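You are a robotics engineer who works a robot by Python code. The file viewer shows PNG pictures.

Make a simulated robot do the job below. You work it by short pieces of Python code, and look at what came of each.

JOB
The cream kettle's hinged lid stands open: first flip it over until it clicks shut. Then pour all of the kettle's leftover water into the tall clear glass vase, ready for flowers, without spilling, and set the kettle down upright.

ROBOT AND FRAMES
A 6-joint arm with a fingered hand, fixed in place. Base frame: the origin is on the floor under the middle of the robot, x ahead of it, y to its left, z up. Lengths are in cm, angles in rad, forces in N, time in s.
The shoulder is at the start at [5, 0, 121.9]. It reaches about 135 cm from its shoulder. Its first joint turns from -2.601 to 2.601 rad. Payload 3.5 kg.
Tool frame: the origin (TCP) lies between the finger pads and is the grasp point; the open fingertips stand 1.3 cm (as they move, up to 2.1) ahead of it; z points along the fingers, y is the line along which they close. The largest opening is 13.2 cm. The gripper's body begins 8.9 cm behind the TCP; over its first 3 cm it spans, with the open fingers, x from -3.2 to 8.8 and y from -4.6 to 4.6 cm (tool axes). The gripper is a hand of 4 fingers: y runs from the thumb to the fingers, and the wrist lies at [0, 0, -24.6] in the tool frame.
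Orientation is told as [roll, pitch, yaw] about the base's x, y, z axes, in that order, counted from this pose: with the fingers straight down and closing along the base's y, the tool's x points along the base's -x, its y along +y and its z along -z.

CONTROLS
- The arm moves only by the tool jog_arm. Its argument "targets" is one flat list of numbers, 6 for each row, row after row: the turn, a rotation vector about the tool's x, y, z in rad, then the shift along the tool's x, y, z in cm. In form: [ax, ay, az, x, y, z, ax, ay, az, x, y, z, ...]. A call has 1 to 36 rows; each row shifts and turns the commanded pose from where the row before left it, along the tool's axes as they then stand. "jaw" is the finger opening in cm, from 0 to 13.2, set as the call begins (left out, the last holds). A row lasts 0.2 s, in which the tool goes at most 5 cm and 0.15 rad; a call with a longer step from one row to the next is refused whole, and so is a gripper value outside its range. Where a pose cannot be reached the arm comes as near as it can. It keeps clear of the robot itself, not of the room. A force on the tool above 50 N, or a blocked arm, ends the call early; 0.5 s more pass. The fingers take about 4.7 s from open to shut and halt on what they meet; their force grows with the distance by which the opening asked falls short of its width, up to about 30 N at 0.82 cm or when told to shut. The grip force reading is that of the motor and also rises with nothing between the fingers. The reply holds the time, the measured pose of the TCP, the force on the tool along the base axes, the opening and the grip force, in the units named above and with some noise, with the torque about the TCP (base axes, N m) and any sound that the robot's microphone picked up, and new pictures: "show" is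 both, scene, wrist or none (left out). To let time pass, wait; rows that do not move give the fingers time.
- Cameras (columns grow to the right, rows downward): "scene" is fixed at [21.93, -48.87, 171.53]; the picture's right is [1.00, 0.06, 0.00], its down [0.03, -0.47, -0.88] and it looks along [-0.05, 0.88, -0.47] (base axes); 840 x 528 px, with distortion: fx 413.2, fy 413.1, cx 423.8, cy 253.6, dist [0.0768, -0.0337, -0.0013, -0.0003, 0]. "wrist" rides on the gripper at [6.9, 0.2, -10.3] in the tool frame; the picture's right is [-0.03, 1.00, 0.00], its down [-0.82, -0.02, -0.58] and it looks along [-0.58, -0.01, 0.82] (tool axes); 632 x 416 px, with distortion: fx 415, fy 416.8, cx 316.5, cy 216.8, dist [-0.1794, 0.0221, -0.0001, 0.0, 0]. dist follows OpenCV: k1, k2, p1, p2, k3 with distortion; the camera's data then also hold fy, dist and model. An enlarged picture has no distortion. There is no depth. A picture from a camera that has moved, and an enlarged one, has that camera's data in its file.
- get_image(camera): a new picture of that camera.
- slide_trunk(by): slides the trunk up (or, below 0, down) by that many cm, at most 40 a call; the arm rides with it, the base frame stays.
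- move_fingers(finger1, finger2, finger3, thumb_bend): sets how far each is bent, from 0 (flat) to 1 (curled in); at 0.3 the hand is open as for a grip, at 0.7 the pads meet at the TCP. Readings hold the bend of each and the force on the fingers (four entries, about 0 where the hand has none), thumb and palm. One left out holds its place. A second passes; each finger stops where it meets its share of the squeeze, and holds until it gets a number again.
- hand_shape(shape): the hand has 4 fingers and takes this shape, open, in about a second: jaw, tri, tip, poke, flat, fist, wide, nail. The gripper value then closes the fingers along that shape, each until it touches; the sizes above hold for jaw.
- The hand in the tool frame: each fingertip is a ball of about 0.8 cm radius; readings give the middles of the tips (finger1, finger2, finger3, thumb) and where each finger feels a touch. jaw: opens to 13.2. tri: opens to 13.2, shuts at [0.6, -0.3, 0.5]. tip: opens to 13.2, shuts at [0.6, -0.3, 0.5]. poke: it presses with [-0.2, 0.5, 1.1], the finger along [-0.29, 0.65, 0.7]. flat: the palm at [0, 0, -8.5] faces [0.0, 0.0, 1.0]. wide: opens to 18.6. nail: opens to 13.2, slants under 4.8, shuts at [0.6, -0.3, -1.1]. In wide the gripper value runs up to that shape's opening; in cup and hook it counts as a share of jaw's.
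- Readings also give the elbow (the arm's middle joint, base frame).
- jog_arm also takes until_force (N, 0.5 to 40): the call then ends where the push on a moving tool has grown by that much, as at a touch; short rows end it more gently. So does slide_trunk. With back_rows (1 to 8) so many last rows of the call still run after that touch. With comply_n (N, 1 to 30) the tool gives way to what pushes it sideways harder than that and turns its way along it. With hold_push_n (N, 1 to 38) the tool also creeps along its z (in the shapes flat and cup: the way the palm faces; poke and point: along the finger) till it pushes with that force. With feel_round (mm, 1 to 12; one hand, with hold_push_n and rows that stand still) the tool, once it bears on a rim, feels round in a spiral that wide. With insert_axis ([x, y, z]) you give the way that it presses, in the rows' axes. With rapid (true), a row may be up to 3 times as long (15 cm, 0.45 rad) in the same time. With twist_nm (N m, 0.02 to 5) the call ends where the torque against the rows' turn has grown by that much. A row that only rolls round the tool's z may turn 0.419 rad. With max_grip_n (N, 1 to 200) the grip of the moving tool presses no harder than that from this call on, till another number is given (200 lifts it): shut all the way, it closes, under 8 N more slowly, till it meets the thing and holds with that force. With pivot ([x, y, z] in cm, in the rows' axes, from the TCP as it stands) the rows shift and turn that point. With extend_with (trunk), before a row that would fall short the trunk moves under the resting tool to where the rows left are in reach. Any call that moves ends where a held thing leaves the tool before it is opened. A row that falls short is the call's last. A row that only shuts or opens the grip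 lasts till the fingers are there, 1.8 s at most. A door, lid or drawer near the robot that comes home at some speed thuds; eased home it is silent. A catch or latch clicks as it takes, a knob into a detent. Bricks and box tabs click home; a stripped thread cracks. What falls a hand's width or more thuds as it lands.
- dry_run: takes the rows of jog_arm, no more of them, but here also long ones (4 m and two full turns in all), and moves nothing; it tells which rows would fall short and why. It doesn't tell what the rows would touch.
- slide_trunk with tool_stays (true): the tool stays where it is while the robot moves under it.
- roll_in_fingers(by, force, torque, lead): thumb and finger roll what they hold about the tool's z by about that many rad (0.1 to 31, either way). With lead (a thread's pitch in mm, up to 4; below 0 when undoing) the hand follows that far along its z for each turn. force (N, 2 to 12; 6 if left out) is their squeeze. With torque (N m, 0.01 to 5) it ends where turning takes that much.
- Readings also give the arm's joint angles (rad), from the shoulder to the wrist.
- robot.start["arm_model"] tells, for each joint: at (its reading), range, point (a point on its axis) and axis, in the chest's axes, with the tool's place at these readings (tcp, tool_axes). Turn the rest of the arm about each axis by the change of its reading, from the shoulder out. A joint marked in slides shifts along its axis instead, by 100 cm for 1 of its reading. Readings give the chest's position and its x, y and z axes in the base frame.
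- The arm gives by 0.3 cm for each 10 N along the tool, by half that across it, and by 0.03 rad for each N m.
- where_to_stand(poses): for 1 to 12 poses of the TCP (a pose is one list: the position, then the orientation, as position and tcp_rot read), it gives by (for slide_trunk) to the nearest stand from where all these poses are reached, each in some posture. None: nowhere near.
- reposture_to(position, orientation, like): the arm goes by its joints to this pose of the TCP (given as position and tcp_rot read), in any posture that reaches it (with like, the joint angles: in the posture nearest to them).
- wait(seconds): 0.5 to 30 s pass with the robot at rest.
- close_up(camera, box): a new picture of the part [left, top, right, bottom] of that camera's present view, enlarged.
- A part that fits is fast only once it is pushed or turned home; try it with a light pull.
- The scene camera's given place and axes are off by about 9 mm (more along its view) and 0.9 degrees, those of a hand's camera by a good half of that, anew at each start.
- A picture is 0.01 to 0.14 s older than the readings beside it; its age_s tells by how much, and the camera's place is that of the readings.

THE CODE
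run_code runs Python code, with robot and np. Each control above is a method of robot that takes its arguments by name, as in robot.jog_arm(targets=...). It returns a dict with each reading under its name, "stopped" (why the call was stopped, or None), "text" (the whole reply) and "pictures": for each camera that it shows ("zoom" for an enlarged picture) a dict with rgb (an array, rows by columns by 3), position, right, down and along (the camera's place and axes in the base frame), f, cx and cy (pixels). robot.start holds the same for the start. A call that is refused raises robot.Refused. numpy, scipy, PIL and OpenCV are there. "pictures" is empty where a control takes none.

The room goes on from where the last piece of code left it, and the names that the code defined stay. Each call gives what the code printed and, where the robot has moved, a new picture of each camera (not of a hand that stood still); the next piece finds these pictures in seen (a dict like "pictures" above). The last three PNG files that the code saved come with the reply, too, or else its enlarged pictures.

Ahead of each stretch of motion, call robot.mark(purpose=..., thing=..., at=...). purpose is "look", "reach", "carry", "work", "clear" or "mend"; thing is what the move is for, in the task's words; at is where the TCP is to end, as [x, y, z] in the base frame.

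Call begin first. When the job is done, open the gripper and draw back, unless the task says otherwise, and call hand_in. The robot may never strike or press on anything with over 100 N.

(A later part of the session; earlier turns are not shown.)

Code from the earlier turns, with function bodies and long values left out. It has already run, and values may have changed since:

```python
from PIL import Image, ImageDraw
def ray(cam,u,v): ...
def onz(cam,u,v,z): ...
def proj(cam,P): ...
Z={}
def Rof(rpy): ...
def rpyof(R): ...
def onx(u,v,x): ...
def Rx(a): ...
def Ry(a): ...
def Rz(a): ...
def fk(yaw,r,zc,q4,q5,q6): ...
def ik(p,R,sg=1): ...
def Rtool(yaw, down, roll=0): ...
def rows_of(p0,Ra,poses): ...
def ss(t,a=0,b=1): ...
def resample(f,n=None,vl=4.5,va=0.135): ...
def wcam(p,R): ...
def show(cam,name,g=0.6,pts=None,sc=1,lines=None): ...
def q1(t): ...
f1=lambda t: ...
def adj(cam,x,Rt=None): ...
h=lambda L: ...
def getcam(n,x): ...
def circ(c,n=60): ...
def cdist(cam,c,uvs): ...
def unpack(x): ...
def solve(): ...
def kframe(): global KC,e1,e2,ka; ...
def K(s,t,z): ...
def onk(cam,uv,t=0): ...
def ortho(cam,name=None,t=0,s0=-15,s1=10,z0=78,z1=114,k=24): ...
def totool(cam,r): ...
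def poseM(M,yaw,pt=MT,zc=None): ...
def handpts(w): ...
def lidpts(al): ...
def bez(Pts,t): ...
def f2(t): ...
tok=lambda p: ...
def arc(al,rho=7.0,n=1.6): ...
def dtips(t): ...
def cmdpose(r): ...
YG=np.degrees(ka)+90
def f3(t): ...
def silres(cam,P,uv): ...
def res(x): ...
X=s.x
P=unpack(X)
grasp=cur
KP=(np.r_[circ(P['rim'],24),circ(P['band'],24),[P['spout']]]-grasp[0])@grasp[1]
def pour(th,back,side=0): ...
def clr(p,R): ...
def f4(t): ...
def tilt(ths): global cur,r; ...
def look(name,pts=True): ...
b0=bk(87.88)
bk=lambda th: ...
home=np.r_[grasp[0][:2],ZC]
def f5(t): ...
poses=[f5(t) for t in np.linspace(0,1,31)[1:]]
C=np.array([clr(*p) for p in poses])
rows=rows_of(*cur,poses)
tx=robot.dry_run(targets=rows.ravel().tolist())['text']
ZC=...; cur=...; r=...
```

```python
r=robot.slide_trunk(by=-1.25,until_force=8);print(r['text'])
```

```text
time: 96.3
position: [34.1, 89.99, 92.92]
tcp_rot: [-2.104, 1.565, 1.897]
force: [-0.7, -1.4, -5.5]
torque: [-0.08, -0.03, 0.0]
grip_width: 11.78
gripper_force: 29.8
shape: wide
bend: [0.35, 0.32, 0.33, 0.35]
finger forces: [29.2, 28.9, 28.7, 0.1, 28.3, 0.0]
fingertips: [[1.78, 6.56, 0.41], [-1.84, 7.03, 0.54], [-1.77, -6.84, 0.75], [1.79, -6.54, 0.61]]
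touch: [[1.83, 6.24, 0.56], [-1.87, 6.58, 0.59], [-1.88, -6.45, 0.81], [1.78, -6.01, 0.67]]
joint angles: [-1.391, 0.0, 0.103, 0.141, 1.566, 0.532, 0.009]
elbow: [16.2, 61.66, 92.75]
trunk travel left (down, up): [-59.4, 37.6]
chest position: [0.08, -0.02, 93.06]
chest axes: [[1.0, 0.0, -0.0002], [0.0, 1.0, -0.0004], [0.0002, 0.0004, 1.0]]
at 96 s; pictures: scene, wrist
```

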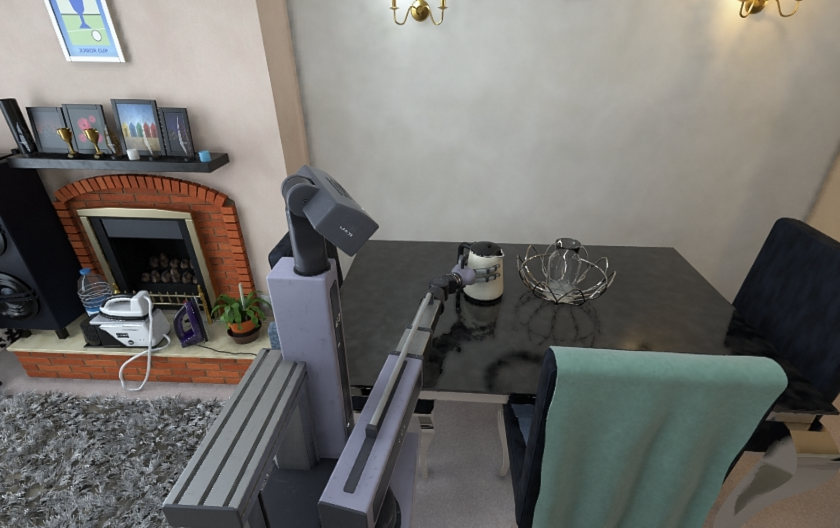

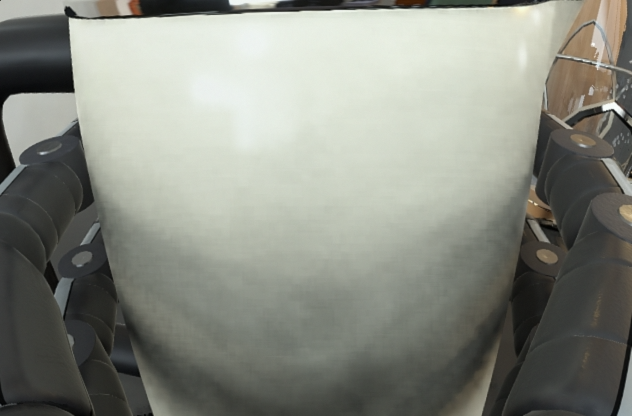

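```python
cur=(np.r_[cur[0][:2],92.85],cur[1])
robot.mark(purpose='clear',thing='cream kettle',at=(cur[0]-20*cur[1][:,2]).tolist())
r=robot.jog_arm(targets=[0]*6,jaw=15.8);print(r['grip_width'],r['finger forces'],r['force'],r['stopped'],'heard' in r['text'])
if r['grip_width']>15 and max(r['finger forces'])<1:
    w=np.diff(ss(np.linspace(0,1,13)))*20
    r=robot.jog_arm(targets=np.array([[0,0,0,0,0,-a] for a in w]).ravel().tolist());print(r['text'])
c=robot.close_up(camera='scene',box=[440,215,630,335])['pictures']['zoom']
show(adj(c,X[:6]),'a.png',0.75,pts=np.r_[circ(P['rim'],12),circ(P['band'],12),circ(P['vase'],12)],sc=1.5)
c=robot.close_up(camera='scene',box=[510,225,625,315])['pictures']['zoom']
d=np.abs(c['rgb'].astype(int)-Z['v']['rgb']).astype(float)
Image.fromarray(np.vstack([c['rgb'],np.clip(d*5,0,255).astype(np.uint8)])).save('b.png')
```

```text
15.68 [0.0, 0.1, 0.1, 0.0, 0.0, 0.0] [0.3, 0.7, 0.2] None False
time: 102.0
position: [21.06, 74.97, 92.82]
tcp_rot: [-0.496, 1.569, -2.777]
force: [0.5, 0.8, 0.3]
torque: [-0.04, 0.01, -0.03]
grip_width: 15.68
gripper_force: 0.1
shape: wide
bend: [0.18, 0.18, 0.18, 0.14]
finger forces: [0.0, 0.0, 0.0, 0.0, 0.0, 0.1]
fingertips: [[1.78, 8.7, -0.33], [-1.79, 8.66, -0.18], [-1.84, -8.71, -0.31], [1.8, -8.71, -0.34]]
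joint angles: [-1.571, 0.0, 0.023, 0.059, 1.576, 0.712, -0.002]
elbow: [4.64, 46.31, 93.08]
joints allow a turn about the tool's z of: [0.0, 0.0]
trunk travel left (down, up): [-59.5, 37.5]
chest position: [0.07, -0.05, 93.06]
chest axes: [[1.0, 0.0, 0.0], [0.0, 1.0, 0.0], [0.0, 0.0, 1.0]]
at 102 s; pictures: scene, wrist, a.png, b.png
```

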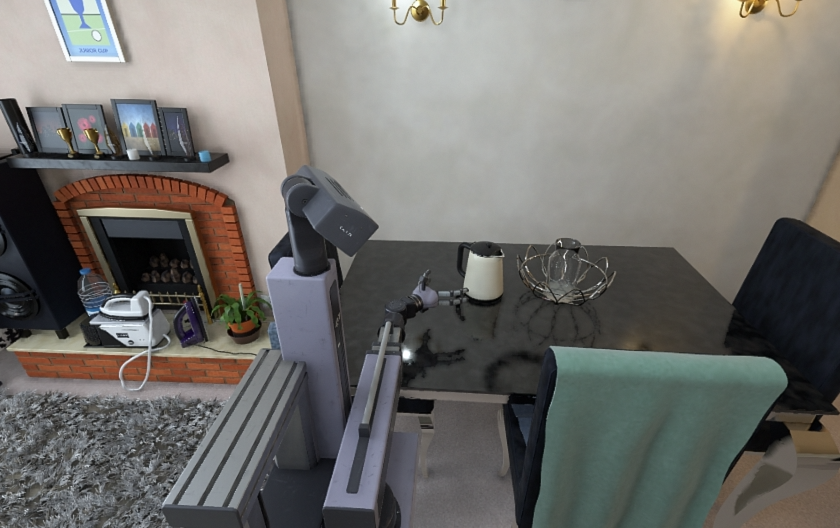

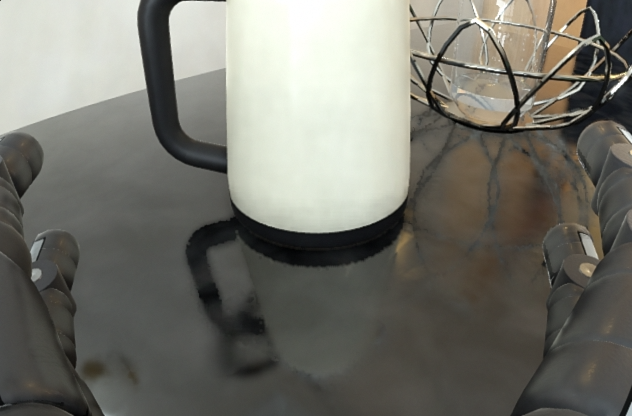

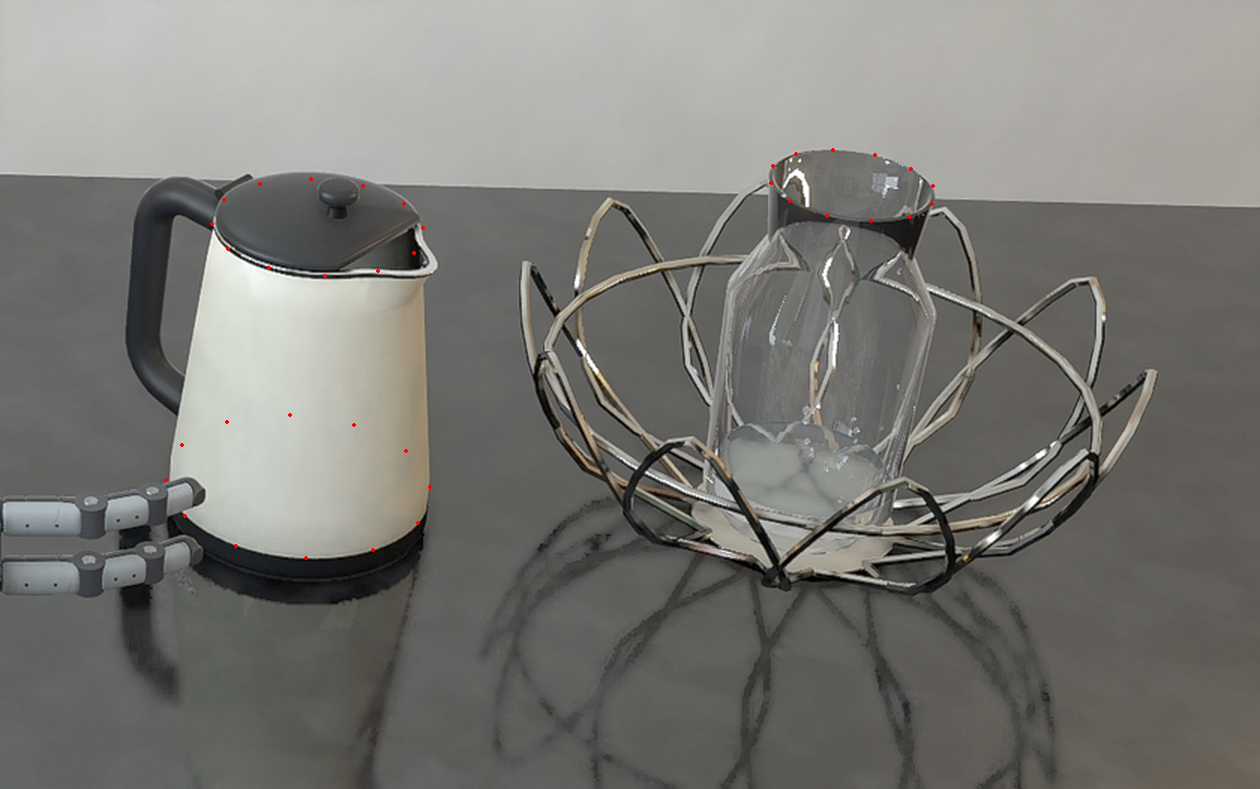

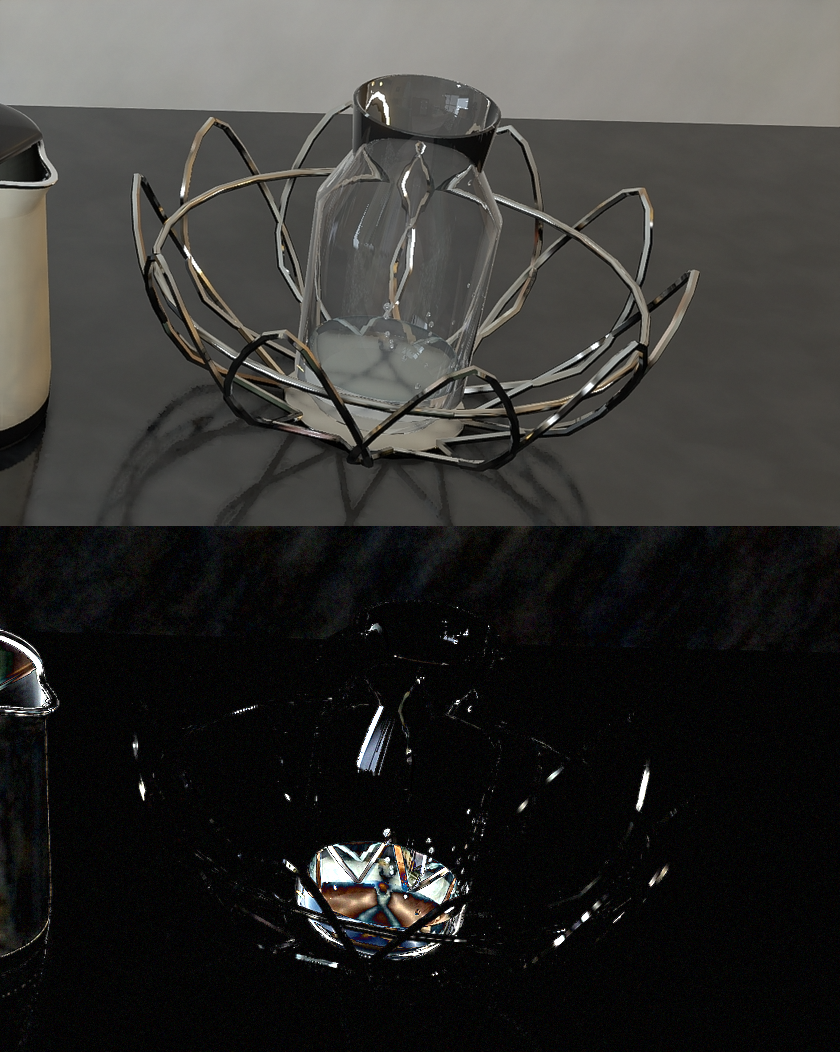

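Request:
hand_in()

```text
Handed in.
```

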